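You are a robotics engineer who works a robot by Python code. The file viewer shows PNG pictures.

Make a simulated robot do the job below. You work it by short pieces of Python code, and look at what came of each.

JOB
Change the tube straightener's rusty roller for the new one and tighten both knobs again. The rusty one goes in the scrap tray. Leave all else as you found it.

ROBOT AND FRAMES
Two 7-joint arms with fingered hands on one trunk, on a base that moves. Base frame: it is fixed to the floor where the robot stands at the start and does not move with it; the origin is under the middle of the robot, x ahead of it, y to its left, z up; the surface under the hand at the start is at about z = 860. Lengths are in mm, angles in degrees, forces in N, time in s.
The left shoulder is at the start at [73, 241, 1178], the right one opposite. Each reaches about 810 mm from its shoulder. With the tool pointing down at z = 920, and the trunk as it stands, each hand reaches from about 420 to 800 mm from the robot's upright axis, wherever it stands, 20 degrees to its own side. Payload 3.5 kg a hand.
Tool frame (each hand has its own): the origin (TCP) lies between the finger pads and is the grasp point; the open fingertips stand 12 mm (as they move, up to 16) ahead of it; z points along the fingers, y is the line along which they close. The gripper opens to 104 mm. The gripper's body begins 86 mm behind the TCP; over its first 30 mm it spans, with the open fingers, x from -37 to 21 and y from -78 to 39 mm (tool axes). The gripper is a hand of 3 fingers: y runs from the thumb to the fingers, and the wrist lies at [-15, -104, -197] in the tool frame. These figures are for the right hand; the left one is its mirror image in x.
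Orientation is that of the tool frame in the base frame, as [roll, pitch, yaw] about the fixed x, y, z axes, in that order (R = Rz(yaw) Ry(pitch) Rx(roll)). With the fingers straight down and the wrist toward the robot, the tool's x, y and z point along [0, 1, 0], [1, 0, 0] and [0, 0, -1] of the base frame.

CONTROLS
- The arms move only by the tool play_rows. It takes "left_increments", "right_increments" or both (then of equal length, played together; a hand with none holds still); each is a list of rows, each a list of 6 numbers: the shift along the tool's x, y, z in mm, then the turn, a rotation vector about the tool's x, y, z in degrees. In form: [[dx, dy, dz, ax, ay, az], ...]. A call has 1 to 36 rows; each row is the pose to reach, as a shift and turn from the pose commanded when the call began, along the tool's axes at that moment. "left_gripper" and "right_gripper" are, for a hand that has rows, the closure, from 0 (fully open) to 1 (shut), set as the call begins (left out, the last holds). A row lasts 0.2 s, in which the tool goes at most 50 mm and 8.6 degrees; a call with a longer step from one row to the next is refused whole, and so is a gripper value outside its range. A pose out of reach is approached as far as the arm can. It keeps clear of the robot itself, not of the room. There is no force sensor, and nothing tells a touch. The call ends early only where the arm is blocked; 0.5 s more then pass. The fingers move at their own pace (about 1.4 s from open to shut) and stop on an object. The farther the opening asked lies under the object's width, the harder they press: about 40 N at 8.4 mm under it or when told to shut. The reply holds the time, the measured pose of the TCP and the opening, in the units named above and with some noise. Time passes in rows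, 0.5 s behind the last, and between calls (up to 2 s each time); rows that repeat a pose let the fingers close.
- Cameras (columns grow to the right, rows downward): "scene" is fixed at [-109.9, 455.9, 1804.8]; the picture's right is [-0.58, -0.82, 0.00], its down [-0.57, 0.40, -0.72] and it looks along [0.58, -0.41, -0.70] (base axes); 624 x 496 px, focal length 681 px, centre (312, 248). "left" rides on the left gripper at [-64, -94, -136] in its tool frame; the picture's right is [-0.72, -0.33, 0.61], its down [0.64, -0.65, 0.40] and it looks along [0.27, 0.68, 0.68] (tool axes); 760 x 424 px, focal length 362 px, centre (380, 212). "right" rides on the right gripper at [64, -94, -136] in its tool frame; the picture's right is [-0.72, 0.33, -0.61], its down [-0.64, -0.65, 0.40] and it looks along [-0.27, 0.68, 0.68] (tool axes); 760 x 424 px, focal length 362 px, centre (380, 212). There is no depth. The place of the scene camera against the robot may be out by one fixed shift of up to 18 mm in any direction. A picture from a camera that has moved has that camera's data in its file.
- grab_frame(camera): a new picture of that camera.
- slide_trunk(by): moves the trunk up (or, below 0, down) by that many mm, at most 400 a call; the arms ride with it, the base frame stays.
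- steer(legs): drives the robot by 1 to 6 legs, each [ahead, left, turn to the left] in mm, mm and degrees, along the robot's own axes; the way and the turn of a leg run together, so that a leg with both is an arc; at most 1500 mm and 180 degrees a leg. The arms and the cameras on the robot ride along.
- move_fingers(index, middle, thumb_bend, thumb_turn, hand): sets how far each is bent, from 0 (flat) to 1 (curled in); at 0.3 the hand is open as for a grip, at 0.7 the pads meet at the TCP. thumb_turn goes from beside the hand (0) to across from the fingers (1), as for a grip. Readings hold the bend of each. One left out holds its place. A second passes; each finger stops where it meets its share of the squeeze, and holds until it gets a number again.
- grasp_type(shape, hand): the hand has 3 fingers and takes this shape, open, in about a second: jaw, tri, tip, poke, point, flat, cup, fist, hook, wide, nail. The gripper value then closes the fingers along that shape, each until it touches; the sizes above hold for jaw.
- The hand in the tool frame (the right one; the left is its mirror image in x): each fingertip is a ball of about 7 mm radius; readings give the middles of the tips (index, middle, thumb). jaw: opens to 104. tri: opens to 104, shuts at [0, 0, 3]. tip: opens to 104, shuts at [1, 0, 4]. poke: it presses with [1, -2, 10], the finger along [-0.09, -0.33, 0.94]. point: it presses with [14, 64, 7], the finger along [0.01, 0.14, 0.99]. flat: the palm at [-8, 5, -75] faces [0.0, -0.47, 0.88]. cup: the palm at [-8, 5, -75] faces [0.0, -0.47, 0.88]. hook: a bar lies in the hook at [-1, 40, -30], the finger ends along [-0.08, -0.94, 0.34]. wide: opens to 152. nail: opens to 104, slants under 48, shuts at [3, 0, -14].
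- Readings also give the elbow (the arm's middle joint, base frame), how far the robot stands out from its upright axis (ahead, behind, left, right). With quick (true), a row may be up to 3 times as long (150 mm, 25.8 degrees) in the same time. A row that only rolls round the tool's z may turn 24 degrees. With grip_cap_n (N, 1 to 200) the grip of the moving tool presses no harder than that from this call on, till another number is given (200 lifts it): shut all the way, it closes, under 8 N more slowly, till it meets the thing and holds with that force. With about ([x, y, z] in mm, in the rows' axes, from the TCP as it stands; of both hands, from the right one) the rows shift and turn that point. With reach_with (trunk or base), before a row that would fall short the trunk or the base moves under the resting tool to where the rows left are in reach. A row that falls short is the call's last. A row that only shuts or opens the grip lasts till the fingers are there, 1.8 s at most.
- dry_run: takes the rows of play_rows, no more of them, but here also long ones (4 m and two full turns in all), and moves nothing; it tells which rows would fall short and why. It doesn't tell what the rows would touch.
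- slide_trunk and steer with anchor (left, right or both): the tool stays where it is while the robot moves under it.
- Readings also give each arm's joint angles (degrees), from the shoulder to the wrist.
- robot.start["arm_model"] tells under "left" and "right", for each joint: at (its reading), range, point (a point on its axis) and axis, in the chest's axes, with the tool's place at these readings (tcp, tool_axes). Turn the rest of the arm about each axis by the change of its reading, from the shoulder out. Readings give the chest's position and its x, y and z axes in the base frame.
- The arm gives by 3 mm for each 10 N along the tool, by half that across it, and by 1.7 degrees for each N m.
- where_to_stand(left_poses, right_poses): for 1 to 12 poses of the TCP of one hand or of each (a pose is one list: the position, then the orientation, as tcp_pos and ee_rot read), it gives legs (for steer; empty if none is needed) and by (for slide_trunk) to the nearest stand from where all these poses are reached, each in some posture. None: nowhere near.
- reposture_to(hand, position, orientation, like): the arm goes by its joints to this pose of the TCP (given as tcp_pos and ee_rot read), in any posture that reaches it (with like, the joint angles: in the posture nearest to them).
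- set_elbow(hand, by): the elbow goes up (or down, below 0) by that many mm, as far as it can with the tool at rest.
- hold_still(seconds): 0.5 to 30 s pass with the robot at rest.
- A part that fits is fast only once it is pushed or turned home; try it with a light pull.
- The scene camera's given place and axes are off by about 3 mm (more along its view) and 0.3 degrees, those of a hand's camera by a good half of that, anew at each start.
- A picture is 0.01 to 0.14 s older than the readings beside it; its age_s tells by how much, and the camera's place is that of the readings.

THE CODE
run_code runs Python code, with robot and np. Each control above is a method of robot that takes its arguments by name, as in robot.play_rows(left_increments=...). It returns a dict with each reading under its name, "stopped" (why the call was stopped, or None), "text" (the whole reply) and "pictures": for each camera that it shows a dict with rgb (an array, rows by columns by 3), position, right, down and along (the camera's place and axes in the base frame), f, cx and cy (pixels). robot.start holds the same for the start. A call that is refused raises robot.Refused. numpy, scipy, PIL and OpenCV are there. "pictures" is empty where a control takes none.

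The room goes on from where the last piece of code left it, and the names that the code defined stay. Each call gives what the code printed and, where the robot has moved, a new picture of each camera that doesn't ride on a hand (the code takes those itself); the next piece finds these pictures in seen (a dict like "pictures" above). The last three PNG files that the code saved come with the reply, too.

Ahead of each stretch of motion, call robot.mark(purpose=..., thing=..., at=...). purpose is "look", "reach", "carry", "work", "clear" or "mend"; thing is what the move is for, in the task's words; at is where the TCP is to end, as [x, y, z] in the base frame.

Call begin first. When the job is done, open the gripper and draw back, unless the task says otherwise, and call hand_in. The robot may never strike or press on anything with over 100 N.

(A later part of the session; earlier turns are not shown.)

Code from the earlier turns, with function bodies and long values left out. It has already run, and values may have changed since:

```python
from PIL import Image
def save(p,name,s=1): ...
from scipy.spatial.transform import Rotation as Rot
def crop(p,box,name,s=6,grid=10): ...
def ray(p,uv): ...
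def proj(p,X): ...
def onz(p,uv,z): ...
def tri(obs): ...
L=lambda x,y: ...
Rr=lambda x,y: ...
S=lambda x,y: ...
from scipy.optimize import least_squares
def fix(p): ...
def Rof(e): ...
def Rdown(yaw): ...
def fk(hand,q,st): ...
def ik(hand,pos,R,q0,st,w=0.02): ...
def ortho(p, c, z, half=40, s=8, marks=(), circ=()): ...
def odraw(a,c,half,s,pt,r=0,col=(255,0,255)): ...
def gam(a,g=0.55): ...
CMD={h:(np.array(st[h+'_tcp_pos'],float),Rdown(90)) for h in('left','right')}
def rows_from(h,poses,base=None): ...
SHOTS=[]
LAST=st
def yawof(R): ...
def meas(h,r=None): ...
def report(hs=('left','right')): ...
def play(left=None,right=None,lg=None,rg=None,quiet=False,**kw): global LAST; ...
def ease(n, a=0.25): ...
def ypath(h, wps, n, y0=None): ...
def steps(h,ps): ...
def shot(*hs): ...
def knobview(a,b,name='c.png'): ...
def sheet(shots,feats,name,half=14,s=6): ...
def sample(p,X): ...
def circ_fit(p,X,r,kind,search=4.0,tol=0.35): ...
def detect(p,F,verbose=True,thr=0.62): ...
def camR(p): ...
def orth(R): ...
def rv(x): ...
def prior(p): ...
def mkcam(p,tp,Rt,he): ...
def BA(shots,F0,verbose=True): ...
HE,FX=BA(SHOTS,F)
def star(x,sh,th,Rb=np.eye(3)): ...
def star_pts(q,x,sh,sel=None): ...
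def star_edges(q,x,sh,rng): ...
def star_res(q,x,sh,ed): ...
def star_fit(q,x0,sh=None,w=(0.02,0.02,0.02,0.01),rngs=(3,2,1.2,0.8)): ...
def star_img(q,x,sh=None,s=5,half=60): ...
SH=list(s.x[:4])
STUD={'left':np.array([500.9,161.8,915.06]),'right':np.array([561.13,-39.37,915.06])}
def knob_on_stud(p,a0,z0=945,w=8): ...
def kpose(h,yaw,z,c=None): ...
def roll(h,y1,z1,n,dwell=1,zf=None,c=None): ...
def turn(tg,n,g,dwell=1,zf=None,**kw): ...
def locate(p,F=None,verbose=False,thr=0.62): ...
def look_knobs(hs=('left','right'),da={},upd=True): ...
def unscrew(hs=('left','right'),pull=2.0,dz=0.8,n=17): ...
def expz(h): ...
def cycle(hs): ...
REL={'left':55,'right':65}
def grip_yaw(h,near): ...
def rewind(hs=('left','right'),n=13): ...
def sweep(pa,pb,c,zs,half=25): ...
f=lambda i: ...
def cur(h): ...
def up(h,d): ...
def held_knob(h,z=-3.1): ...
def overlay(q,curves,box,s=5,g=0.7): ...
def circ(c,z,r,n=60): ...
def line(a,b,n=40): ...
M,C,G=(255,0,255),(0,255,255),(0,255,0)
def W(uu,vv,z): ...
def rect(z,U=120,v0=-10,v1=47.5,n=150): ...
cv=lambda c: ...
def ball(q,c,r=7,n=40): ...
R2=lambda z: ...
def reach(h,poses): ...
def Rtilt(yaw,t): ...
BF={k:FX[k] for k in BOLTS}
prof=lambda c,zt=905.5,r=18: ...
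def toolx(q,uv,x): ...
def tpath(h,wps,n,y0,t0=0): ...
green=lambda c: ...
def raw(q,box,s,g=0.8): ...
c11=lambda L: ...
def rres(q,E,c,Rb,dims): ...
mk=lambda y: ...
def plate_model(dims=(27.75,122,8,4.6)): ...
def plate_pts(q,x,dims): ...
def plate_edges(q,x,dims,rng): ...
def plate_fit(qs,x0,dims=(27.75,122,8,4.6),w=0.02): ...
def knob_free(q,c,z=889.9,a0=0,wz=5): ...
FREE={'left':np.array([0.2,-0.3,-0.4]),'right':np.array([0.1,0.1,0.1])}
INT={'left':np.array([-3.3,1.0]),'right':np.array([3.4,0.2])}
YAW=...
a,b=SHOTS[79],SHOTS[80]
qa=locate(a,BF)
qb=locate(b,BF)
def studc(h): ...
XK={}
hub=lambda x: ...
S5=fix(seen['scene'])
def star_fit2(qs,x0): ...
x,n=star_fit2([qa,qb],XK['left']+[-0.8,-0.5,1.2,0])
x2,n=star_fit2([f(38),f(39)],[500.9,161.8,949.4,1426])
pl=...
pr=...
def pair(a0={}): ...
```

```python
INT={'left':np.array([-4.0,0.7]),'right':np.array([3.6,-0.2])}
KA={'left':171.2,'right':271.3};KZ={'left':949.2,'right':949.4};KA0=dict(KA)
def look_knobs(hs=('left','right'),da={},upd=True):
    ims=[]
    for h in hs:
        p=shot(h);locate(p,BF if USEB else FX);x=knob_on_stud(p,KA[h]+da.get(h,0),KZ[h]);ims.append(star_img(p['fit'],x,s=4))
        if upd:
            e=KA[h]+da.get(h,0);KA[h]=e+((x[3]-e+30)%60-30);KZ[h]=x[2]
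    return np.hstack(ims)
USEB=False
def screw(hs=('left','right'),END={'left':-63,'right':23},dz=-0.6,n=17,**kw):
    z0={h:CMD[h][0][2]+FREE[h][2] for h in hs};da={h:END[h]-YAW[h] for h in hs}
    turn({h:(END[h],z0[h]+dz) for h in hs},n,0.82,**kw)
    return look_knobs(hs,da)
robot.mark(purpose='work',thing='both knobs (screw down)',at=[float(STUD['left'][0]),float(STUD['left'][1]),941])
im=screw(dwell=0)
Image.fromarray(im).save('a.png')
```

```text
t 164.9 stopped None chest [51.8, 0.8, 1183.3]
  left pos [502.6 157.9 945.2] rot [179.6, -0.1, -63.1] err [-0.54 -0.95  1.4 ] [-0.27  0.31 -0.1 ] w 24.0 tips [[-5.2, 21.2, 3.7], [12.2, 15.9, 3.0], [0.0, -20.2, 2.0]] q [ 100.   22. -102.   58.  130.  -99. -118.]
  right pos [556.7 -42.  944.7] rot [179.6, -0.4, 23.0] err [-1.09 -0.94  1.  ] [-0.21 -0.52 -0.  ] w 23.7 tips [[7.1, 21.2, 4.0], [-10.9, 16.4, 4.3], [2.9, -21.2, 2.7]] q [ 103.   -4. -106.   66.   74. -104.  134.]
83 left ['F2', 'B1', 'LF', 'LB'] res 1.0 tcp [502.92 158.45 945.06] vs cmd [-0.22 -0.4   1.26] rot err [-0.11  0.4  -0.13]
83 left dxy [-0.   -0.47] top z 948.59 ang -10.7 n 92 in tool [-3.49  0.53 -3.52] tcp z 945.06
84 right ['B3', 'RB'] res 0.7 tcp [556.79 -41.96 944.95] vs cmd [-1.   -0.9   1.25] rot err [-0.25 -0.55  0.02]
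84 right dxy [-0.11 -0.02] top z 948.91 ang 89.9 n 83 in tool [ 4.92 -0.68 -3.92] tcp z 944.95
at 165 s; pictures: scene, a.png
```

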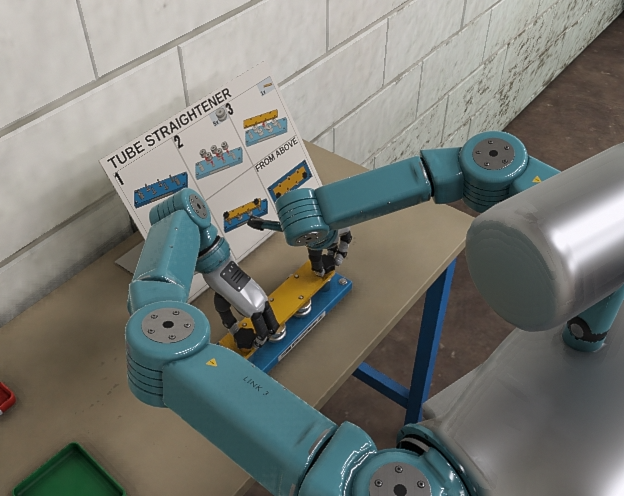

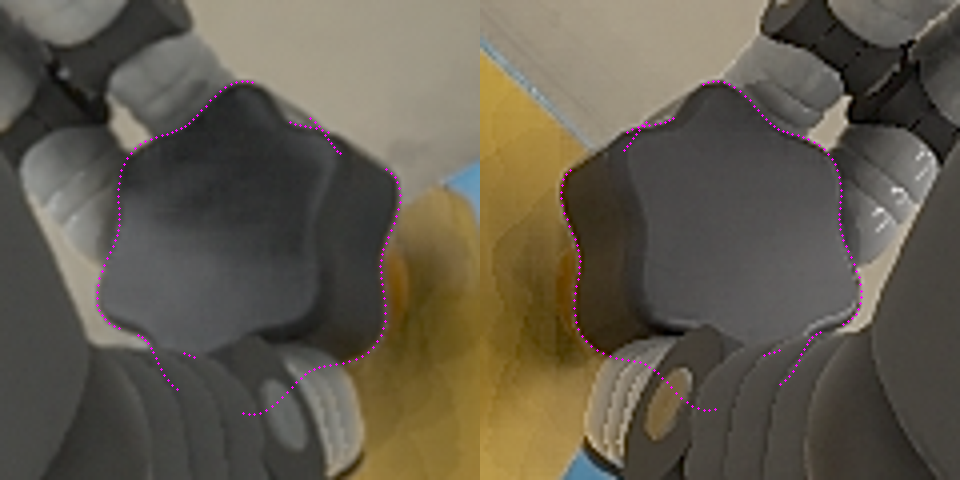

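```python
INT={'left':np.array([-3.2,0.4]),'right':np.array([3.3,-0.2])}
def expz(h): return 949.4+1.25*(KA[h]-KA0[h])/360
def wind(hs=('left','right'),n=13,ST={'left':114,'right':202}):
    turn({h:(grip_yaw(h,ST[h]),expz(h)-4.0) for h in hs},n,0.48,quiet=True)
    return look_knobs(hs)
REL={'left':54,'right':66}
for k in range(2):
    i1=wind();i2=screw(END={h:YAW[h]-180 for h in YAW})
    print('turns',{h:round((KA0[h]-KA[h])/360,2) for h in KA},'z',{h:round(KZ[h],2) for h in KA},'expected',{h:round(expz(h),2) for h in KA},YAW)
    if LAST['stopped']:break
Image.fromarray(np.vstack([i1,i2])).save('a.png')
```

```text
85 left ['F2', 'B2', 'F1', 'B1'] res 1.5 tcp [499.16 165.47 946.13] vs cmd [0.2  0.65 0.96] rot err [ 0.2  -0.36 -0.18]
85 left dxy [0.4  0.99] top z 948.99 ang -11.3 n 129 in tool [-3.33  0.81 -2.85] tcp z 946.13
86 right ['RF'] res 0.2 tcp [563.12 -37.92 946.08] vs cmd [-0.85  0.04  1.41] rot err [-0.09  0.2   0.12]
86 right dxy [-0.27 -0.03] top z 949.54 ang 88.6 n 126 in tool [ 2.68 -0.43 -3.46] tcp z 946.08
t 174.3 stopped None chest [53.1, -0.2, 1179.9]
  left pos [502.2 158.9 945.2] rot [179.7, -0.2, -64.9] err [-0.23 -0.48  0.63] [-0.31  0.19 -0.23] w 21.9 tips [[-6.0, 21.5, 4.2], [10.3, 16.0, 4.3], [0.7, -22.5, 2.6]] q [  99.   22.  -99.   59.  128. -101. -118.]
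  right pos [558.2 -41.5 944.6] rot [179.8, 0.1, 24.1] err [ 0.11 -0.51  0.53] [-0.22  0.01  0.22] w 22.9 tips [[8.0, 19.8, 3.9], [-11.0, 16.3, 2.7], [-0.7, -22.6, 2.9]] q [ 102.   -3. -103.   66.   72. -105.  133.]
87 left ['F2', 'B1', 'LF', 'LB'] res 1.2 tcp [502.04 158.09 944.77] vs cmd [-0.39 -1.29  0.2 ] rot err [-0.14  0.26 -0.41]
87 left dxy [ 0.02 -0.41] top z 947.95 ang -193.7 n 90 in tool [-3.47 -0.36 -3.19] tcp z 944.77
88 right ['B3', 'RB'] res 0.6 tcp [557.86 -41.84 944.45] vs cmd [-0.23 -0.85  0.38] rot err [-0.23  0.05  0.14]
88 right dxy [-0.12  0.01] top z 948.56 ang -85.7 n 85 in tool [ 3.87 -0.97 -4.12] tcp z 944.45
turns {'left': np.float64(1.01), 'right': np.float64(0.99)} z {'left': np.float64(947.95), 'right': np.float64(948.56)} expected {'left': np.float64(948.13), 'right': np.float64(948.16)} {'left': np.float64(-64.66612038899592), 'right': np.float64(23.88174951115252)}
89 left ['B3', 'F2', 'B2', 'F1', 'B1'] res 1.8 tcp [499.78 165.65 944.74] vs cmd [0.67 0.74 0.21] rot err [ 0.11 -0.07 -0.22]
89 left dxy [0.45 1.21] top z 947.93 ang -193.7 n 127 in tool [-3.03  0.47 -3.19] tcp z 944.74
90 right ['RF'] res 0.1 tcp [563.49 -36.95 943.56] vs cmd [-0.36  0.78 -0.5 ] rot err [0.16 0.2  0.02]
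90 right dxy [-0.18  0.44] top z 947.64 ang -87.3 n 126 in tool [ 3.18 -0.53 -4.07] tcp z 943.56
t 183.8 stopped None chest [52.7, -0.3, 1182.2]
  left pos [502.4 158.4 942.6] rot [179.8, -0.3, -67.8] err [ 0.11 -0.89 -1.33] [-0.35  0.07 -0.14] w 22.9 tips [[-4.5, 21.2, 4.0], [12.0, 16.1, 3.9], [0.8, -21.1, 3.1]] q [  98.   22.  -97.   58.  125. -102. -120.]
  right pos [557.8 -39.9 943.1] rot [179.7, -0.3, 28.4] err [-0.42  1.31 -0.36] [-0.12 -0.41  0.14] w 23.2 tips [[6.5, 20.4, 4.4], [-11.0, 16.4, 3.0], [-0.1, -21.7, 3.1]] q [ 101.   -2. -102.   70.   69. -104.  131.]
91 left ['F2', 'B1', 'LF', 'LB'] res 1.0 tcp [502.33 158.09 943.7 ] vs cmd [ 0.04 -1.2  -0.23] rot err [-0.26  0.11 -0.13]
91 left dxy [ 0.  -0.4] top z 947.13 ang -375.4 n 85 in tool [-3.59  0.09 -3.44] tcp z 943.70
92 right ['B3', 'F2', 'RB'] res 1.8 tcp [557.49 -41.2  944.26] vs cmd [-0.73  0.01  0.8 ] rot err [-0.13 -0.46 -0.08]
92 right dxy [-0.4   0.03] top z 947.67 ang -262.6 n 83 in tool [ 3.76 -0.09 -3.39] tcp z 944.26
turns {'left': np.float64(1.52), 'right': np.float64(1.48)} z {'left': np.float64(947.13), 'right': np.float64(947.67)} expected {'left': np.float64(947.5), 'right': np.float64(947.55)} {'left': np.float64(-67.66348881389519), 'right': np.float64(28.257666552736055)}
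at 184 s; pictures: scene, a.png
```

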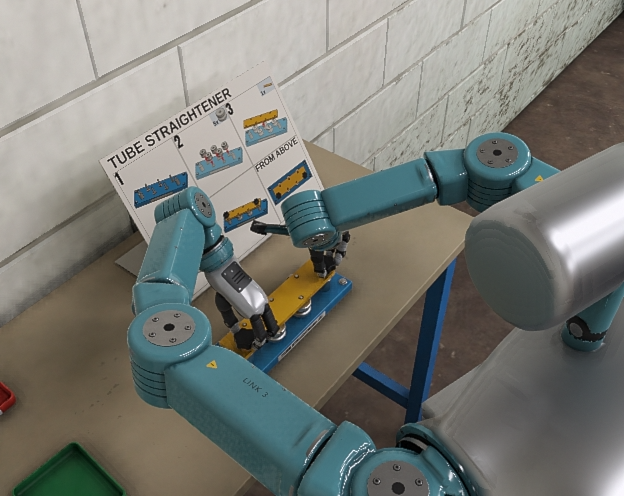

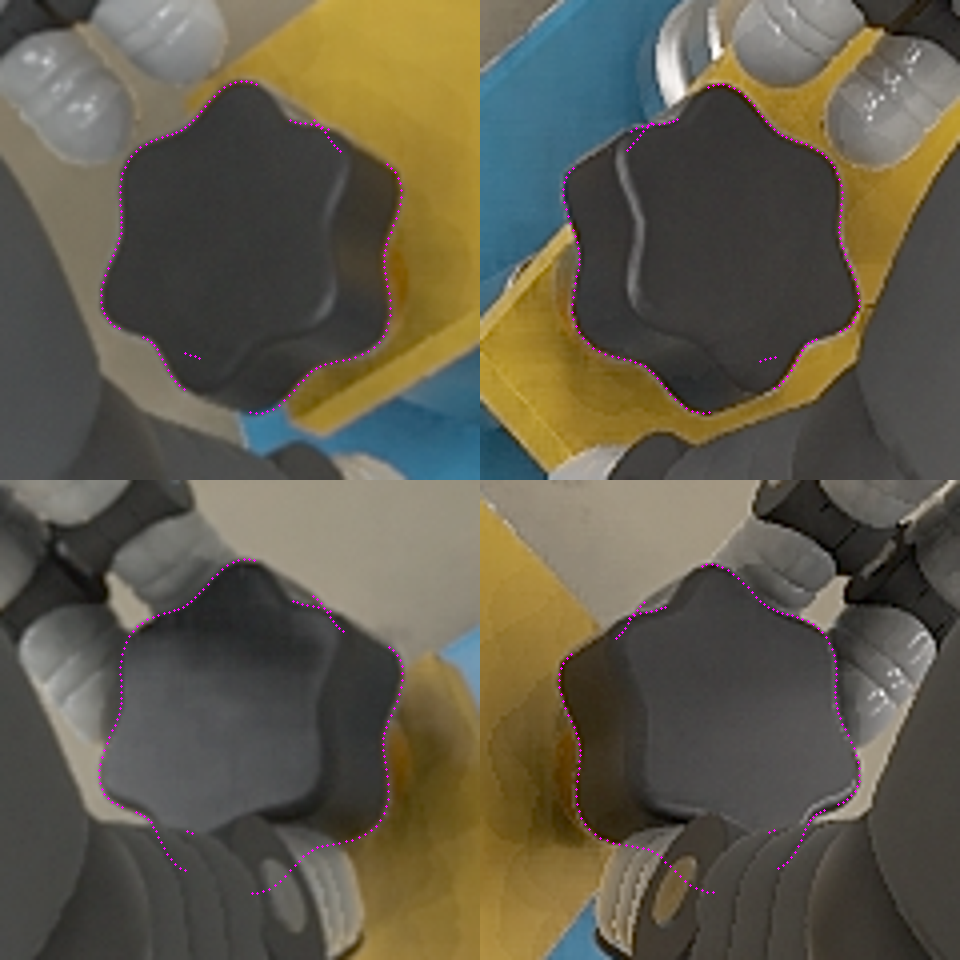

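```python
for k in range(3):
    i1=wind();i2=screw(END={'left':-63,'right':23})
    print('turns',{h:round((KA0[h]-KA[h])/360,2) for h in KA},'z',{h:round(KZ[h],2) for h in KA},'expected',{h:round(expz(h),2) for h in KA},'rel',{h:round((KA[h]-YAW[h]-30)%60+30,1) for h in KA})
    if LAST['stopped'] or min(KZ.values())<945.3:break
Image.fromarray(np.vstack([i1,i2])).save('a.png')
```

```text
93 left ['B3', 'F2', 'B2', 'F1', 'B1'] res 1.9 tcp [499.86 165.63 944.22] vs cmd [0.66 0.67 0.31] rot err [ 0.17 -0.11 -0.29]
93 left dxy [0.39 1.07] top z 947.43 ang -376.8 n 126 in tool [-3.08  0.4  -3.22] tcp z 944.22
94 right ['RF'] res 0.2 tcp [564.15 -37.72 943.48] vs cmd [ 0.41 -0.14  0.03] rot err [-0.11  0.22 -0.15]
94 right dxy [-0.12  0.  ] top z 947.86 ang -263.0 n 129 in tool [ 3.56  0.22 -4.36] tcp z 943.48
t 193.6 stopped None chest [54.2, -0.0, 1178.8]
  left pos [502.1 158.2 943.9] rot [-180.0, -0.2, -63.2] err [-0.41 -1.23  0.6 ] [-0.18 -0.09 -0.2 ] w 23.8 tips [[-5.0, 20.5, 4.7], [11.3, 17.2, 3.1], [0.2, -21.8, 3.2]] q [  99.   23.  -98.   59.  127. -100. -116.]
  right pos [556.9 -40.9 942.2] rot [180.0, -0.3, 23.7] err [-1.17  0.04 -0.65] [ 0.12 -0.28  0.7 ] w 23.1 tips [[7.3, 21.1, 4.2], [-10.4, 17.2, 3.6], [-0.3, -20.9, 3.1]] q [ 102.   -3. -103.   66.   72. -106.  133.]
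95 left ['F2', 'B1', 'LF', 'LB'] res 1.2 tcp [502.5  158.15 943.4 ] vs cmd [-0.01 -1.28  0.1 ] rot err [ 0.01  0.05 -0.25]
95 left dxy [-0.   -0.36] top z 946.78 ang -550.0 n 90 in tool [-3.66 -0.04 -3.38] tcp z 943.40
96 right ['B3', 'F2', 'RB'] res 1.3 tcp [557.25 -40.78 942.84] vs cmd [-0.82  0.16 -0.  ] rot err [ 0.07 -0.35  0.28]
96 right dxy [-0.43  0.02] top z 946.97 ang -444.7 n 76 in tool [ 3.76  0.06 -4.11] tcp z 942.84
turns {'left': np.float64(2.0), 'right': np.float64(1.99)} z {'left': np.float64(946.78), 'right': np.float64(946.97)} expected {'left': np.float64(946.9), 'right': np.float64(946.91)} rel {'left': np.float64(53.0), 'right': np.float64(72.3)}
97 left ['F2', 'B2', 'F1', 'B1'] res 1.8 tcp [500.07 166.11 944.  ] vs cmd [1.13 1.31 0.71] rot err [ 0.28 -0.3  -0.19]
97 left dxy [0.57 1.09] top z 946.74 ang -550.2 n 127 in tool [-3.5  -0.13 -2.75] tcp z 944.00
98 right ['RF'] res 0.3 tcp [563.73 -37.14 942.8 ] vs cmd [-0.08  0.54 -0.01] rot err [0.52 0.21 0.37]
98 right dxy [-0.31  0.2 ] top z 947.26 ang -446.4 n 124 in tool [ 3.53 -0.28 -4.47] tcp z 942.80
t 202.8 stopped None chest [53.9, 0.0, 1178.2]
  left pos [502.6 157.4 942.6] rot [179.8, -0.4, -63.2] err [ 0.09 -2.03 -0.1 ] [-0.45 -0.   -0.2 ] w 23.1 tips [[-7.2, 20.6, 4.6], [10.9, 16.6, 3.5], [0.1, -21.1, 3.2]] q [  98.   23.  -97.   59.  127. -100. -116.]
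  right pos [558.9 -39.9 941.2] rot [180.0, -0.4, 23.6] err [ 0.83  1.04 -1.01] [ 0.16 -0.37  0.6 ] w 23.1 tips [[5.4, 20.9, 3.7], [-10.6, 16.1, 2.8], [-0.7, -20.6, 3.5]] q [ 100.   -3. -100.   66.   69. -107.  133.]
99 left ['F2', 'B1', 'LF', 'LB'] res 1.3 tcp [502.95 157.19 942.51] vs cmd [ 0.44 -2.24 -0.19] rot err [-0.36  0.22 -0.3 ]
99 left dxy [-0.   -0.39] top z 945.96 ang -732.2 n 91 in tool [-4.68 -0.04 -3.47] tcp z 942.51
100 right ['B3', 'F2'] res 2.0 tcp [557.27 -40.5  942.29] vs cmd [-0.8   0.45  0.08] rot err [ 0.13 -0.38  0.38]
100 right dxy [-0.31  0.01] top z 946.31 ang -627.2 n 87 in tool [ 3.74  0.37 -4.  ] tcp z 942.29
turns {'left': np.float64(2.51), 'right': np.float64(2.5)} z {'left': np.float64(945.96), 'right': np.float64(946.31)} expected {'left': np.float64(946.26), 'right': np.float64(946.28)} rel {'left': np.float64(50.8), 'right': np.float64(69.8)}
101 left ['B3', 'F2', 'B2', 'F1', 'B1'] res 1.9 tcp [500.06 165.27 943.95] vs cmd [1.02 0.4  1.28] rot err [-0.12 -0.36 -0.12]
101 left dxy [0.43 1.26] top z 946.13 ang -732.5 n 127 in tool [-2.54  0.29 -2.17] tcp z 943.95
102 right ['RF', 'RB'] res 1.5 tcp [564.32 -37.55 942.8 ] vs cmd [0.43 0.26 0.61] rot err [ 0.42 -0.08 -0.09]
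102 right dxy [-0.39  0.  ] top z 946.81 ang -627.8 n 123 in tool [ 4.    0.01 -4.04] tcp z 942.80
t 211.5 stopped None chest [53.0, -0.1, 1179.5]
  left pos [504.1 158.4 942.2] rot [179.6, -0.4, -63.0] err [ 1.59 -1.03  0.14] [-0.54  0.17 -0.  ] w 23.8 tips [[-6.5, 20.7, 4.6], [10.6, 16.3, 3.3], [-1.0, -20.6, 2.5]] q [  97.   23.  -96.   58.  126. -101. -116.]
  right pos [557.9 -40.6 940.8] rot [180.0, -0.2, 23.3] err [-0.17  0.34 -0.78] [ 0.08 -0.18  0.3 ] w 24.0 tips [[6.7, 19.9, 4.2], [-11.8, 15.9, 3.3], [-2.4, -21.5, 2.0]] q [  99.   -3. -100.   65.   68. -108.  133.]
103 left ['F2', 'B1', 'LF', 'LB'] res 1.3 tcp [503.39 157.68 942.46] vs cmd [ 0.88 -1.75  0.4 ] rot err [-0.45  0.38  0.01]
103 left dxy [ 0.04 -0.42] top z 945.47 ang -910.3 n 93 in tool [-4.4   0.53 -3.02] tcp z 942.46
104 right ['B3', 'RB'] res 0.6 tcp [557.6  -41.7  941.09] vs cmd [-0.47 -0.76 -0.49] rot err [-0.07 -0.12  0.29]
104 right dxy [-0.36  0.02] top z 945.97 ang -804.0 n 86 in tool [ 3.84 -0.9  -4.87] tcp z 941.09
turns {'left': np.float64(3.0), 'right': np.float64(2.99)} z {'left': np.float64(945.47), 'right': np.float64(945.97)} expected {'left': np.float64(945.64), 'right': np.float64(945.67)} rel {'left': np.float64(52.7), 'right': np.float64(73.0)}
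at 212 s; pictures: scene, a.png
```

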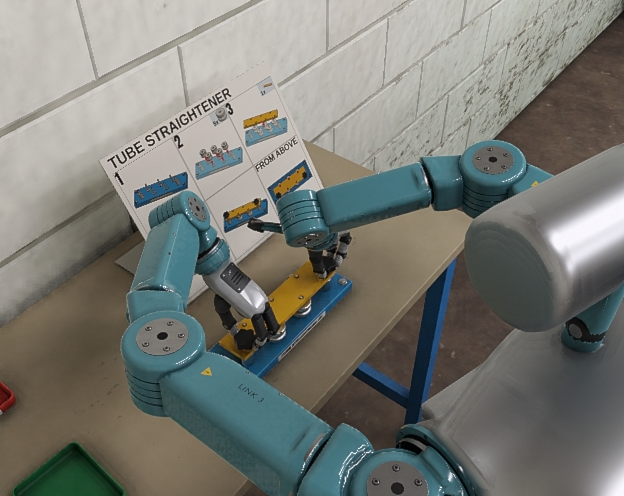

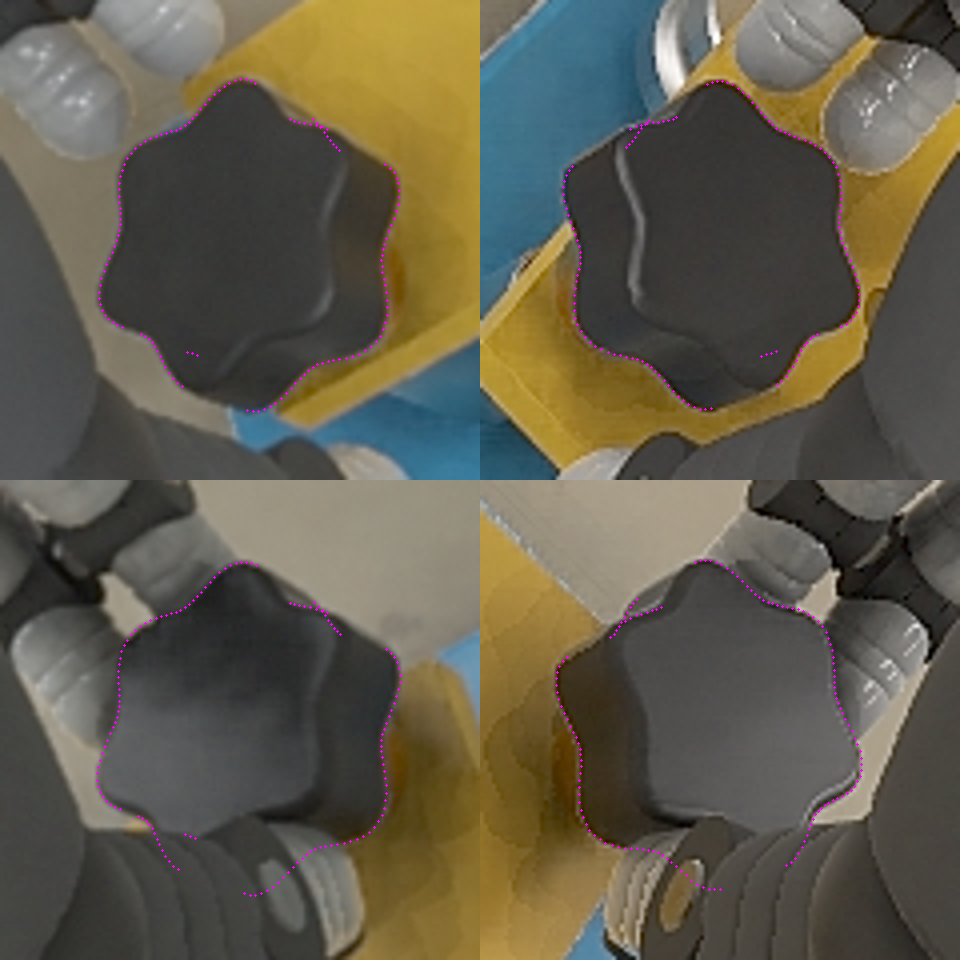

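```python
def status():
    for h in KA:
        p,R=meas(h);lag=np.degrees(Rot.from_matrix(R@CMD[h][1].T).as_rotvec())[2]
        print('  =>',h,'turns %.2f'%((KA0[h]-KA[h])/360),'ang %.1f'%KA[h],'z %.2f'%KZ[h],'rel %.1f'%((KA[h]-YAW[h]-30)%60+30),'hand lag %.2f'%lag,'yaw %.0f'%YAW[h])
i1=wind();status()
i2=screw(END={h:YAW[h]-140 for h in YAW},dz=-0.5,n=15);status()
Image.fromarray(np.vstack([i1,i2])).save('a.png')
```

```text
105 left ['F2', 'B2', 'F1', 'B1'] res 1.5 tcp [499.66 165.67 943.01] vs cmd [0.7  0.85 0.96] rot err [ 0.14 -0.25 -0.06]
105 left dxy [0.49 1.05] top z 945.76 ang -910.8 n 127 in tool [-3.29  0.36 -2.75] tcp z 943.01
106 right ['RF'] res 0.0 tcp [563.62 -37.34 942.71] vs cmd [-0.17  0.31  1.14] rot err [ 0.26 -0.17  0.3 ]
106 right dxy [-0.25  0.02] top z 946.20 ang -804.9 n 129 in tool [ 3.36 -0.34 -3.51] tcp z 942.71
  => left turns 3.01 ang -910.8 z 945.76 rel 53.6 hand lag 0.24 yaw 116
  => right turns 2.99 ang -804.9 z 946.20 rel 65.1 hand lag 0.35 yaw 210
t 220.4 stopped None chest [54.3, -0.7, 1182.3]
  left pos [505.  160.2 942.1] rot [179.7, -0.1, -24.5] err [ 1.22 -0.95  0.56] [-0.31  0.03 -0.16] w 23.5 tips [[-6.6, 20.9, 3.8], [10.0, 17.2, 3.1], [-0.9, -21.3, 3.2]] q [ 98.  38. -96.  77. 128. -76. -83.]
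  right pos [558.8 -43.8 940.7] rot [179.9, -0.2, 70.3] err [-1.29 -1.16 -0.37] [ 0.15 -0.16  0.35] w 22.3 tips [[7.2, 21.0, 4.9], [-11.7, 16.0, 3.2], [0.1, -21.6, 3.0]] q [ 105.   13. -106.   92.   59.  -83.  105.]
107 left ['LF'] res 0.5 tcp [504.52 160.02 941.95] vs cmd [ 0.73 -1.12  0.41] rot err [-0.35  0.09 -0.2 ]
107 left dxy [-0.01 -0.75] top z 944.67 ang -1052.1 n 94 in tool [-3.72  0.59 -2.72] tcp z 941.95
108 right ['B3', 'F2', 'B2'] res 1.2 tcp [559.85 -43.32 942.18] vs cmd [-0.24 -0.68  1.12] rot err [ 0.3  -0.26 -0.01]
108 right dxy [-0.27  0.02] top z 945.23 ang -941.2 n 97 in tool [ 4.1  -0.4  -3.02] tcp z 942.18
  => left turns 3.40 ang -1052.1 z 944.67 rel 52.3 hand lag -0.16 yaw -24
  => right turns 3.37 ang -941.2 z 945.23 rel 68.8 hand lag 0.35 yaw 70
at 220 s; pictures: scene, a.png
```

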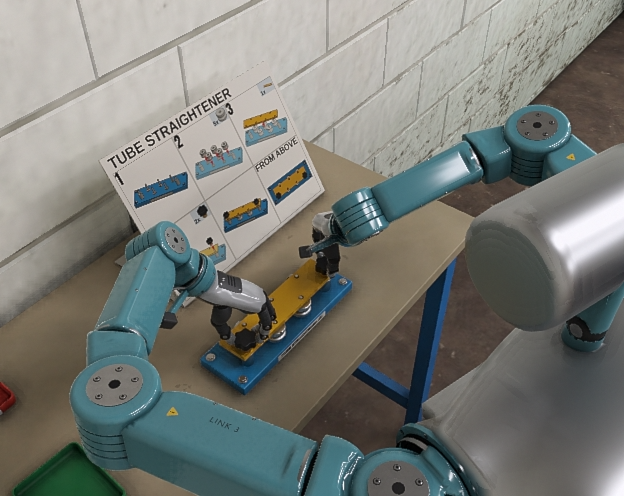

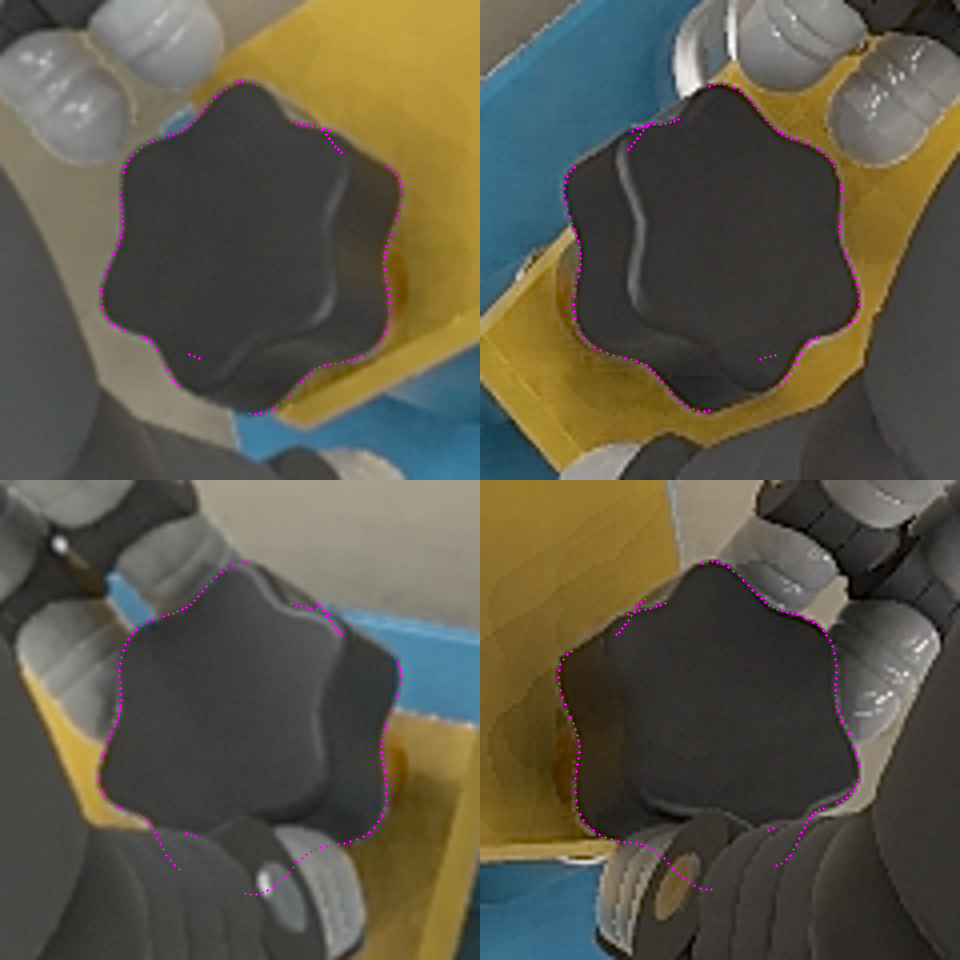

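```python
i2=screw(END={'left':-63,'right':25},dz=-0.15,n=6,dwell=0);status()
Image.fromarray(i2).save('a.png')
```

```text
t 222.1 stopped None chest [52.8, 0.0, 1180.5]
  left pos [502.7 158.3 942.2] rot [179.9, -0.5, -63.1] err [ 0.19 -1.13  0.81] [-0.49 -0.14 -0.1 ] w 23.6 tips [[-6.0, 21.1, 3.6], [10.0, 17.2, 3.1], [-0.1, -22.2, 3.3]] q [  98.   23.  -97.   59.  127. -100. -116.]
  right pos [558.9 -41.3 940.5] rot [179.8, -0.6, 25.2] err [ 0.78 -0.25 -0.42] [ 0.07 -0.63  0.2 ] w 23.1 tips [[5.1, 19.7, 4.6], [-11.7, 16.0, 3.2], [-0.9, -22.0, 3.1]] q [ 100.   -2. -101.   67.   68. -106.  132.]
109 left ['F2', 'B1', 'LF', 'LB'] res 1.4 tcp [502.62 157.93 941.63] vs cmd [ 0.11 -1.5   0.23] rot err [-0.21  0.06 -0.16]
109 left dxy [ 0.01 -0.41] top z 944.86 ang -1091.0 n 89 in tool [-3.86 -0.03 -3.24] tcp z 941.63
110 right ['B3', 'RB'] res 0.9 tcp [558.22 -42.21 940.67] vs cmd [ 0.09 -1.16 -0.25] rot err [-0.05 -0.6   0.18]
110 right dxy [-0.17 -0.02] top z 944.89 ang -986.1 n 83 in tool [ 3.72 -1.37 -4.19] tcp z 940.67
  => left turns 3.51 ang -1091.0 z 944.86 rel 52.0 hand lag -0.10 yaw -63
  => right turns 3.49 ang -986.1 z 944.89 rel 68.9 hand lag 0.20 yaw 25
at 222 s; pictures: scene, a.png
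```

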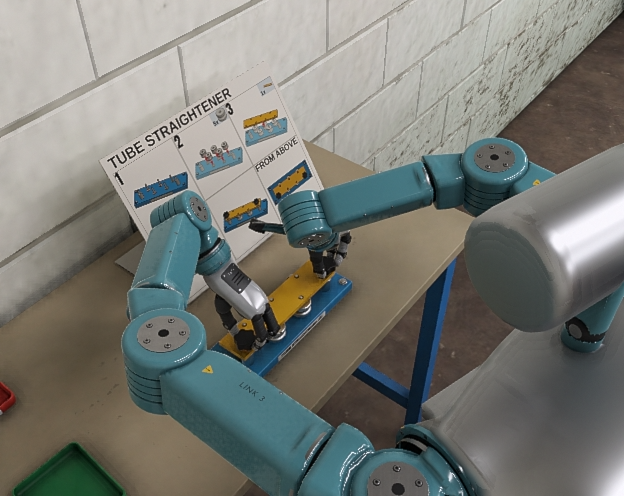

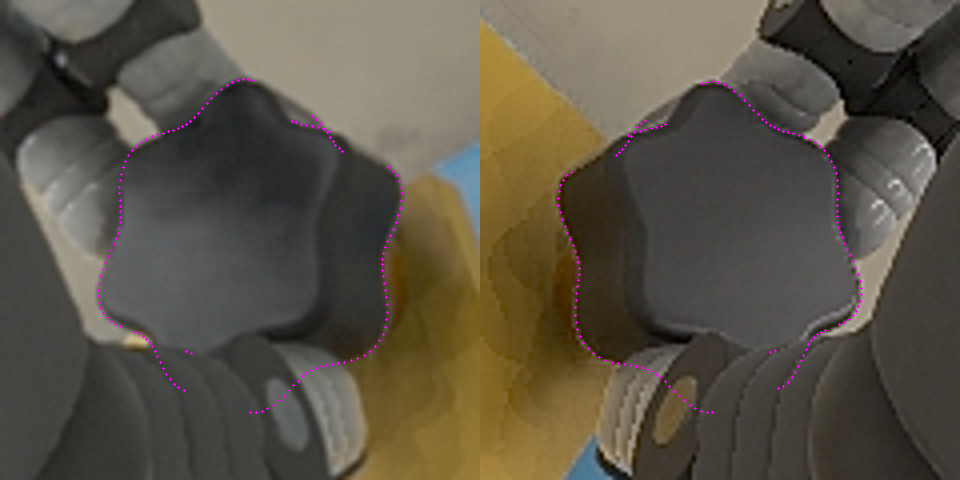

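```python
def lagof(h): return np.degrees(Rot.from_matrix(meas(h)[1]@CMD[h][1].T).as_rotvec())[2]
def relof(h): return (KA[h]-YAW[h]-30)%60+30
i1=wind();status()
ims=[i1]
for k in range(4):
    i2=screw(END={h:YAW[h]-45 for h in YAW},dz=-0.15,n=6,dwell=1 if k==0 else 0);status();ims.append(i2)
    if any(lagof(h)>0.8 for h in KA) or not(46<relof('left')<59) or not(62<relof('right')<76):break
Image.fromarray(np.vstack(ims[-2:])).save('a.png')
```

```text
111 left ['F2', 'B2', 'F1', 'B1'] res 1.4 tcp [500.18 165.82 941.76] vs cmd [1.2  0.99 0.35] rot err [ 0.1  -0.23 -0.21]
111 left dxy [0.55 1.13] top z 944.79 ang -1091.3 n 128 in tool [-3.15 -0.05 -3.03] tcp z 941.76
112 right ['RF'] res 0.3 tcp [563.39 -36.72 941.09] vs cmd [-0.46  1.03  0.16] rot err [0.45 0.18 0.2 ]
112 right dxy [-0.25  0.4 ] top z 944.74 ang -986.6 n 128 in tool [ 3.28 -0.77 -3.66] tcp z 941.09
  => left turns 3.51 ang -1091.3 z 944.79 rel 53.7 hand lag 0.19 yaw 115
  => right turns 3.49 ang -986.6 z 944.74 rel 65.5 hand lag 0.17 yaw 208
t 229.3 stopped None chest [53.7, -0.5, 1180.0]
  left pos [501.9 164.7 941.1] rot [179.8, 0.1, 69.8] err [ 0.48 -0.54 -0.17] [-0.16 -0.15 -0.21] w 22.4 tips [[-6.1, 21.0, 5.3], [11.5, 16.1, 3.3], [0.6, -20.8, 3.0]] q [ 110.   51. -111.  120.   56.  -54.   63.]
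  right pos [564.8 -41.  940.7] rot [179.9, -0.1, 162.9] err [ 0.56 -0.75 -0.08] [ 0.12  0.07 -0.03] w 24.1 tips [[7.3, 20.9, 4.6], [-10.7, 16.9, 1.6], [-1.0, -21.1, 3.3]] q [ 97.  26. -95.  78. 106. -50. -27.]
113 left ['B3', 'F2', 'B2', 'F1', 'B1', 'LF'] res 3.1 tcp [502.14 166.17 940.9 ] vs cmd [ 0.73  0.93 -0.37] rot err [-0.09 -0.42 -0.48]
113 left dxy [0.55 0.63] top z 944.48 ang -1139.1 n 105 in tool [-3.75  0.69 -3.59] tcp z 940.90
114 right ['F2', 'B2', 'F1', 'B1', 'RF'] res 2.1 tcp [564.6  -40.66 941.22] vs cmd [ 0.36 -0.41  0.44] rot err [ 0.24 -0.04 -0.13]
114 right dxy [-0.45 -0.  ] top z 945.52 ang -1028.1 n 101 in tool [ 4.13  0.09 -4.3 ] tcp z 941.22
  => left turns 3.64 ang -1139.1 z 944.48 rel 50.9 hand lag -0.21 yaw 70
  => right turns 3.61 ang -1028.1 z 945.52 rel 69.0 hand lag -0.03 yaw 163
t 231.0 stopped None chest [53.1, 0.6, 1180.9]
  left pos [505.1 164.7 941.9] rot [179.6, -0.2, 25.0] err [1.67 0.88 0.78] [-0.28 -0.35 -0.01] w 22.4 tips [[-6.1, 21.0, 5.3], [11.5, 16.1, 3.3], [-0.3, -21.7, 2.6]] q [ 107.   52. -109.  104.  105.  -41.  -21.]
  right pos [563.9 -41.9 941.1] rot [179.9, -0.2, 117.9] err [1.15 0.39 0.47] [ 0.22  0.01 -0.03] w 23.9 tips [[5.6, 20.4, 5.3], [-11.3, 17.2, 3.3], [-1.0, -21.1, 3.3]] q [ 106.   26. -108.   97.   64.  -49.   56.]
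115 left ['F2', 'F1', 'LF', 'LB'] res 2.2 tcp [505.11 163.42 940.62] vs cmd [ 1.68 -0.4  -0.49] rot err [-0.3  -0.33 -0.18]
115 left dxy [ 0.56 -0.2 ] top z 943.86 ang -1182.3 n 103 in tool [-4.07  0.14 -3.24] tcp z 940.62
116 right ['B3', 'F2', 'B2', 'F1', 'B1', 'RF'] res 1.8 tcp [562.76 -42.24 941.17] vs cmd [0.01 0.05 0.54] rot err [ 0.38  0.05 -0.09]
116 right dxy [-0.02  0.34] top z 944.82 ang -1072.5 n 106 in tool [ 3.63  0.05 -3.63] tcp z 941.17
  => left turns 3.76 ang -1182.3 z 943.86 rel 52.7 hand lag -0.01 yaw 25
  => right turns 3.73 ang -1072.5 z 944.82 rel 69.6 hand lag -0.03 yaw 118
t 232.7 stopped None chest [53.4, -1.3, 1179.7]
  left pos [505.7 160.9 941.4] rot [179.9, -0.1, -20.2] err [ 1.86 -0.48  0.43] [-0.13 -0.06 -0.21] w 23.3 tips [[-4.8, 20.7, 3.8], [11.5, 16.1, 3.3], [-0.3, -21.7, 2.6]] q [ 98.  39. -97.  80. 127. -72. -78.]
  right pos [560.5 -43.1 940.4] rot [-179.8, -0.2, 73.3] err [ 0.25 -0.42 -0.08] [0.25 0.13 0.37] w 24.6 tips [[5.6, 20.4, 5.3], [-11.3, 17.2, 3.3], [0.0, -21.0, 2.0]] q [ 106.   14. -106.   94.   59.  -81.  103.]
117 left ['LF'] res 0.6 tcp [504.58 160.51 941.79] vs cmd [ 0.73 -0.88  0.82] rot err [-0.21 -0.05 -0.13]
117 left dxy [-0.01 -0.41] top z 944.64 ang -1227.0 n 98 in tool [-3.77  0.44 -2.86] tcp z 941.79
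118 right ['B3', 'F2', 'B2'] res 0.9 tcp [560.24 -42.89 940.56] vs cmd [-0.01 -0.2   0.08] rot err [0.28 0.11 0.16]
118 right dxy [0.01 0.16] top z 944.43 ang -1117.5 n 100 in tool [ 3.8  -0.22 -3.85] tcp z 940.56
  => left turns 3.88 ang -1227.0 z 944.64 rel 53.0 hand lag -0.21 yaw -20
  => right turns 3.86 ang -1117.5 z 944.43 rel 69.6 hand lag 0.37 yaw 73
t 234.5 stopped None chest [54.1, -0.5, 1178.9]
  left pos [503.4 159.3 941.4] rot [-179.9, -0.1, -65.2] err [ 0.98 -0.07  0.58] [-0.05 -0.13 -0.21] w 23.3 tips [[-5.5, 20.3, 5.1], [10.1, 16.5, 2.4], [1.4, -22.1, 3.1]] q [  98.   22.  -98.   58.  126. -101. -118.]
  right pos [557.3 -40.4 941.2] rot [-180.0, -0.3, 28.1] err [-0.91  0.79  0.87] [ 0.14 -0.26  0.17] w 24.3 tips [[3.6, 21.4, 3.7], [-12.2, 16.0, 3.0], [1.4, -22.0, 3.4]] q [ 102.   -2. -103.   70.   70. -104.  131.]
119 left ['F2', 'B1', 'LF', 'LB'] res 1.4 tcp [503.06 158.09 940.76] vs cmd [ 0.64 -1.28 -0.06] rot err [-0.05  0.18 -0.21]
119 left dxy [ 0.06 -0.05] top z 944.40 ang -1273.9 n 91 in tool [-4.21  0.38 -3.64] tcp z 940.76
120 right ['B3', 'F2', 'RB'] res 0.8 tcp [557.39 -41.   940.68] vs cmd [-0.82  0.2   0.35] rot err [ 0.06 -0.32  0.01]
120 right dxy [-0.15  0.  ] top z 944.49 ang -1166.6 n 71 in tool [ 3.95  0.25 -3.79] tcp z 940.68
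  => left turns 4.01 ang -1273.9 z 944.40 rel 51.1 hand lag -0.21 yaw -65
  => right turns 3.99 ang -1166.6 z 944.49 rel 65.5 hand lag 0.17 yaw 28
at 234 s; pictures: scene, a.png
```

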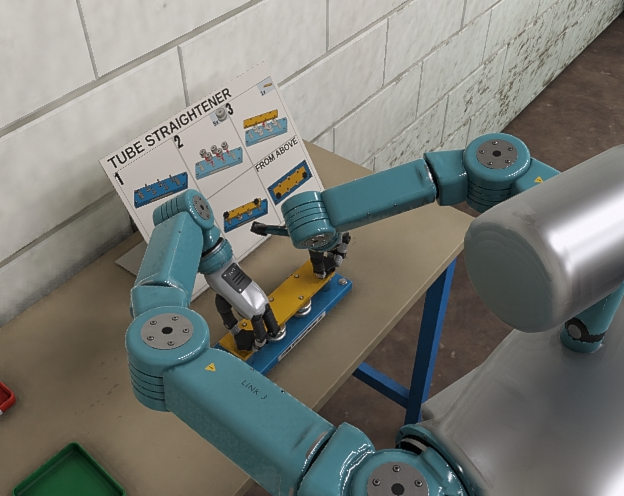

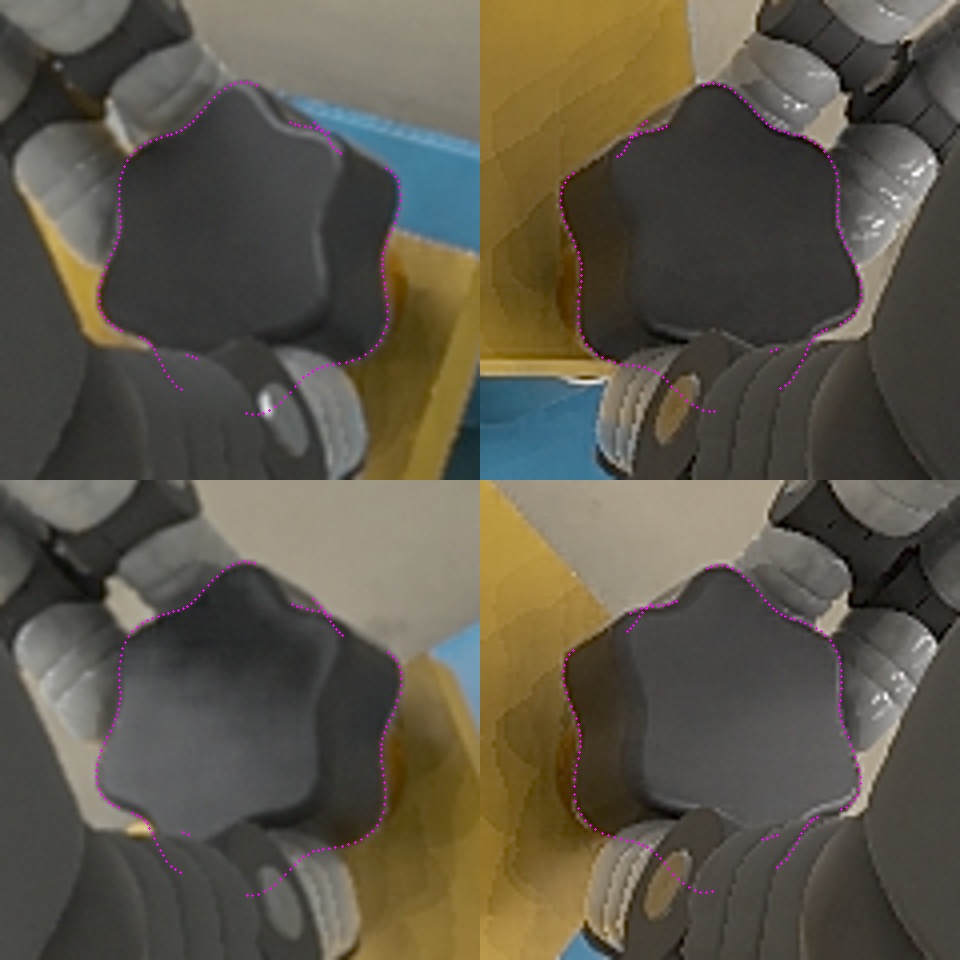

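```python
def expz(h): return max(944.4,949.4+1.25*(KA[h]-KA0[h])/360)
i1=wind();status()
ims=[i1]
for k in range(6):
    i2=screw(END={h:YAW[h]-30 for h in YAW},dz=-0.05,n=5,dwell=1 if k==0 else 0);status();ims.append(i2)
    if any(lagof(h)>0.8 for h in KA) or not(46<relof('left')<58) or not(62<relof('right')<75):break
Image.fromarray(np.vstack(ims[-2:])).save('a.png')
```

```text
121 left ['B3', 'F2', 'B2', 'F1', 'B1'] res 1.7 tcp [500.08 165.65 941.51] vs cmd [0.96 0.73 0.71] rot err [ 0.13  0.14 -0.08]
121 left dxy [0.74 1.02] top z 944.16 ang -1274.3 n 128 in tool [-3.19  0.38 -2.66] tcp z 941.51
122 right ['RF'] res 0.2 tcp [563.78 -38.21 941.59] vs cmd [-0.09 -0.44  1.28] rot err [ 0.31 -0.04  0.07]
122 right dxy [-0.19 -0.02] top z 945.10 ang -1167.0 n 125 in tool [ 3.04  0.28 -3.52] tcp z 941.59
  => left turns 4.02 ang -1274.3 z 944.16 rel 53.6 hand lag 0.30 yaw 112
  => right turns 4.00 ang -1167.0 z 945.10 rel 65.6 hand lag 0.02 yaw 207
t 241.2 stopped None chest [52.3, 1.4, 1180.5]
  left pos [500.8 167.  940. ] rot [-179.9, 0.0, 82.2] err [ 0.06  1.68 -0.75] [0.01 0.1  0.1 ] w 24.2 tips [[-7.3, 21.5, 4.5], [12.0, 16.3, 3.3], [-0.1, -20.5, 3.3]] q [ 109.   48. -110.  122.   52.  -64.   79.]
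  right pos [565.6 -39.9 939.7] rot [179.9, 0.3, 177.4] err [ 1.26 -0.48 -0.56] [ 0.09 -0.3   0.02] w 25.1 tips [[5.4, 20.8, 3.9], [-10.9, 16.9, 2.2], [-0.9, -21.8, 3.1]] q [ 94.  22. -91.  68. 114. -60. -49.]
123 left ['B3', 'F2', 'B2', 'F1', 'B1', 'LF'] res 3.1 tcp [501.63 166.66 941.06] vs cmd [0.88 1.33 0.31] rot err [ 0.09  0.07 -0.03]
123 left dxy [0.73 0.58] top z 943.76 ang -1303.5 n 103 in tool [-4.23  0.59 -2.71] tcp z 941.06
124 right ['F2', 'B2', 'RF', 'RB'] res 1.1 tcp [564.84 -38.85 940.7 ] vs cmd [0.5  0.57 0.45] rot err [ 0.19 -0.13 -0.  ]
124 right dxy [-0.22  0.01] top z 944.88 ang -1193.1 n 109 in tool [ 3.89 -0.67 -4.18] tcp z 940.70
  => left turns 4.10 ang -1303.5 z 943.76 rel 54.4 hand lag 0.10 yaw 82
  => right turns 4.07 ang -1193.1 z 944.88 rel 69.5 hand lag 0.02 yaw 177
t 242.7 stopped None chest [53.7, 1.0, 1181.3]
  left pos [504.  166.  941.8] rot [179.9, 0.0, 52.6] err [1.65 1.13 1.1 ] [-0.06 -0.08  0.5 ] w 23.8 tips [[-5.6, 21.6, 3.9], [12.0, 16.3, 3.3], [-3.3, -20.9, 2.8]] q [ 111.   52. -114.  116.   70.  -42.   36.]
  right pos [564.8 -42.6 940.3] rot [179.9, -0.2, 147.3] err [ 0.88 -1.52  0.09] [ 0.19  0.11 -0.08] w 21.7 tips [[9.8, 20.5, 3.5], [-10.9, 14.8, 2.1], [-0.9, -20.1, 1.9]] q [ 102.   28. -103.   86.   94.  -42.    1.]
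125 left ['F2', 'B2', 'F1', 'LF'] res 2.2 tcp [504.15 166.69 940.76] vs cmd [1.8  1.82 0.06] rot err [-0.05 -0.03  0.39]
125 left dxy [1.02 0.18] top z 943.11 ang -1327.7 n 100 in tool [-5.09  1.1  -2.35] tcp z 940.76
126 right ['F2', 'B2', 'F1', 'B1', 'RF'] res 1.5 tcp [565.13 -41.55 940.69] vs cmd [ 1.21 -0.47  0.48] rot err [ 0.17  0.18 -0.13]
126 right dxy [-0.43  0.07] top z 945.13 ang -1216.4 n 113 in tool [ 4.96 -0.5  -4.42] tcp z 940.69
  => left turns 4.16 ang -1327.7 z 943.11 rel 60.2 hand lag 0.50 yaw 52
  => right turns 4.13 ang -1216.4 z 945.13 rel 76.2 hand lag -0.08 yaw 147
at 243 s; pictures: scene, a.png
```

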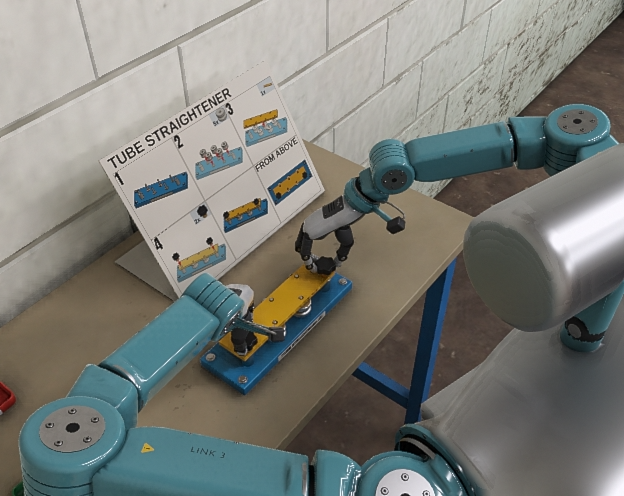

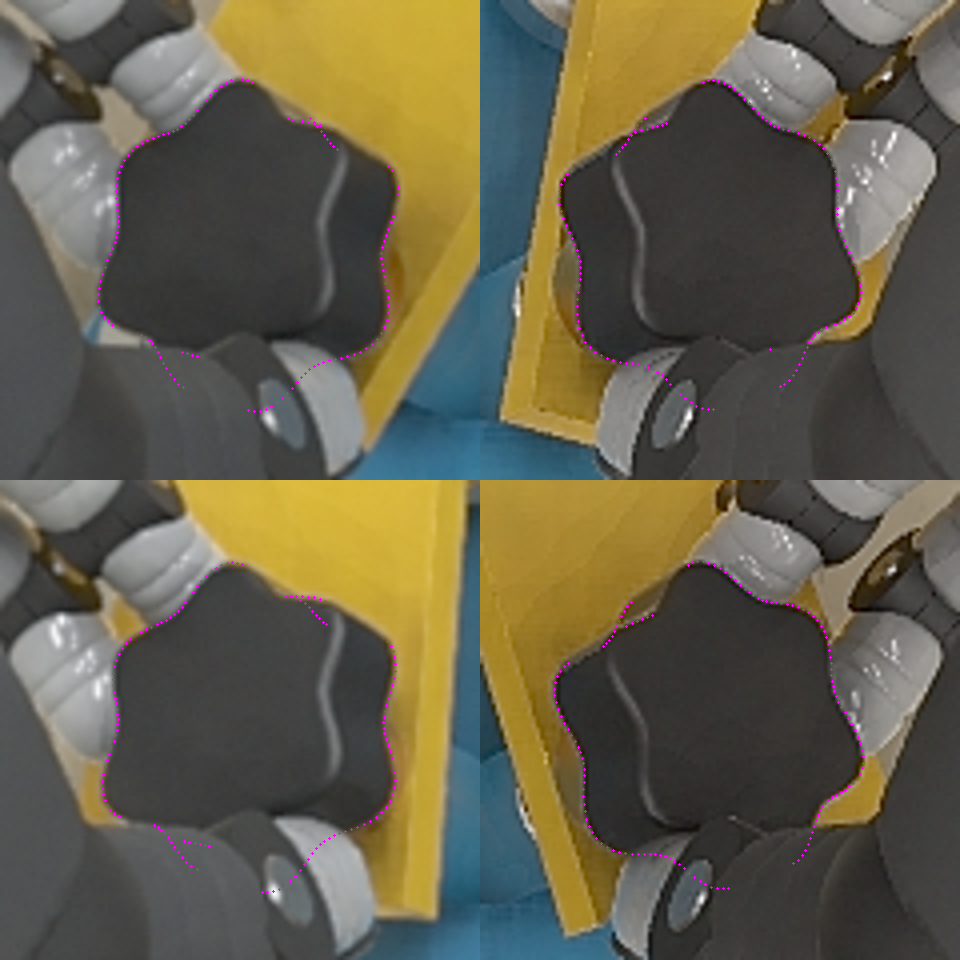

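```python
robot.mark(purpose='work',thing='both knobs (tighten)',at=[float(STUD['left'][0]),float(STUD['left'][1]),941])
def nudge(hs,d,n=5):
    z0={h:CMD[h][0][2]+FREE[h][2] for h in hs};old=dict(KA)
    turn({h:(YAW[h]-d,z0[h]) for h in hs},n,0.82,dwell=0)
    im=look_knobs(hs,{h:-d/2 for h in hs});status();print('knob moved',{h:round(old[h]-KA[h],1) for h in hs});return im
i2=nudge(('left','right'),20)
Image.fromarray(i2).save('a.png')
```

```text
t 244.2 stopped None chest [54.9, 1.6, 1177.6]
  left pos [506.7 167.  940.9] rot [179.7, -0.5, 32.9] err [3.5  2.86 0.2 ] [ 0.02 -0.58  0.8 ] w 23.7 tips [[-5.1, 21.4, 3.7], [12.0, 16.3, 3.3], [-3.7, -20.9, 2.4]] q [ 111.   52. -113.  108.   96.  -38.   -5.]
  right pos [564.2 -42.7 940.3] rot [179.8, -0.3, 127.9] err [ 1.01 -0.73  0.09] [0.36 0.02 0.52] w 21.2 tips [[8.3, 21.3, 3.5], [-10.7, 16.2, 3.4], [-2.1, -20.9, 2.6]] q [ 108.   27. -110.   95.   73.  -42.   41.]
127 left ['F2', 'B2', 'F1', 'LF', 'LB'] res 1.9 tcp [505.9  166.15 940.71] vs cmd [2.7  2.01 0.01] rot err [-0.14 -0.49  0.69]
127 left dxy [ 0.7  -0.03] top z 943.37 ang -1342.0 n 103 in tool [-5.97  1.37 -2.69] tcp z 940.71
128 right ['B3', 'F2', 'B2', 'F1', 'B1', 'RF'] res 0.9 tcp [564.27 -42.16 940.4 ] vs cmd [ 1.08 -0.19  0.19] rot err [0.39 0.08 0.41]
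128 right dxy [0.01 0.4 ] top z 944.43 ang -1233.1 n 113 in tool [ 4.47 -0.51 -4.  ] tcp z 940.40
  => left turns 4.20 ang -1342.0 z 943.37 rel 65.9 hand lag 0.80 yaw 32
  => right turns 4.18 ang -1233.1 z 944.43 rel 79.5 hand lag 0.52 yaw 127
knob moved {'left': np.float64(14.3), 'right': np.float64(16.7)}
at 244 s; pictures: scene, a.png
```

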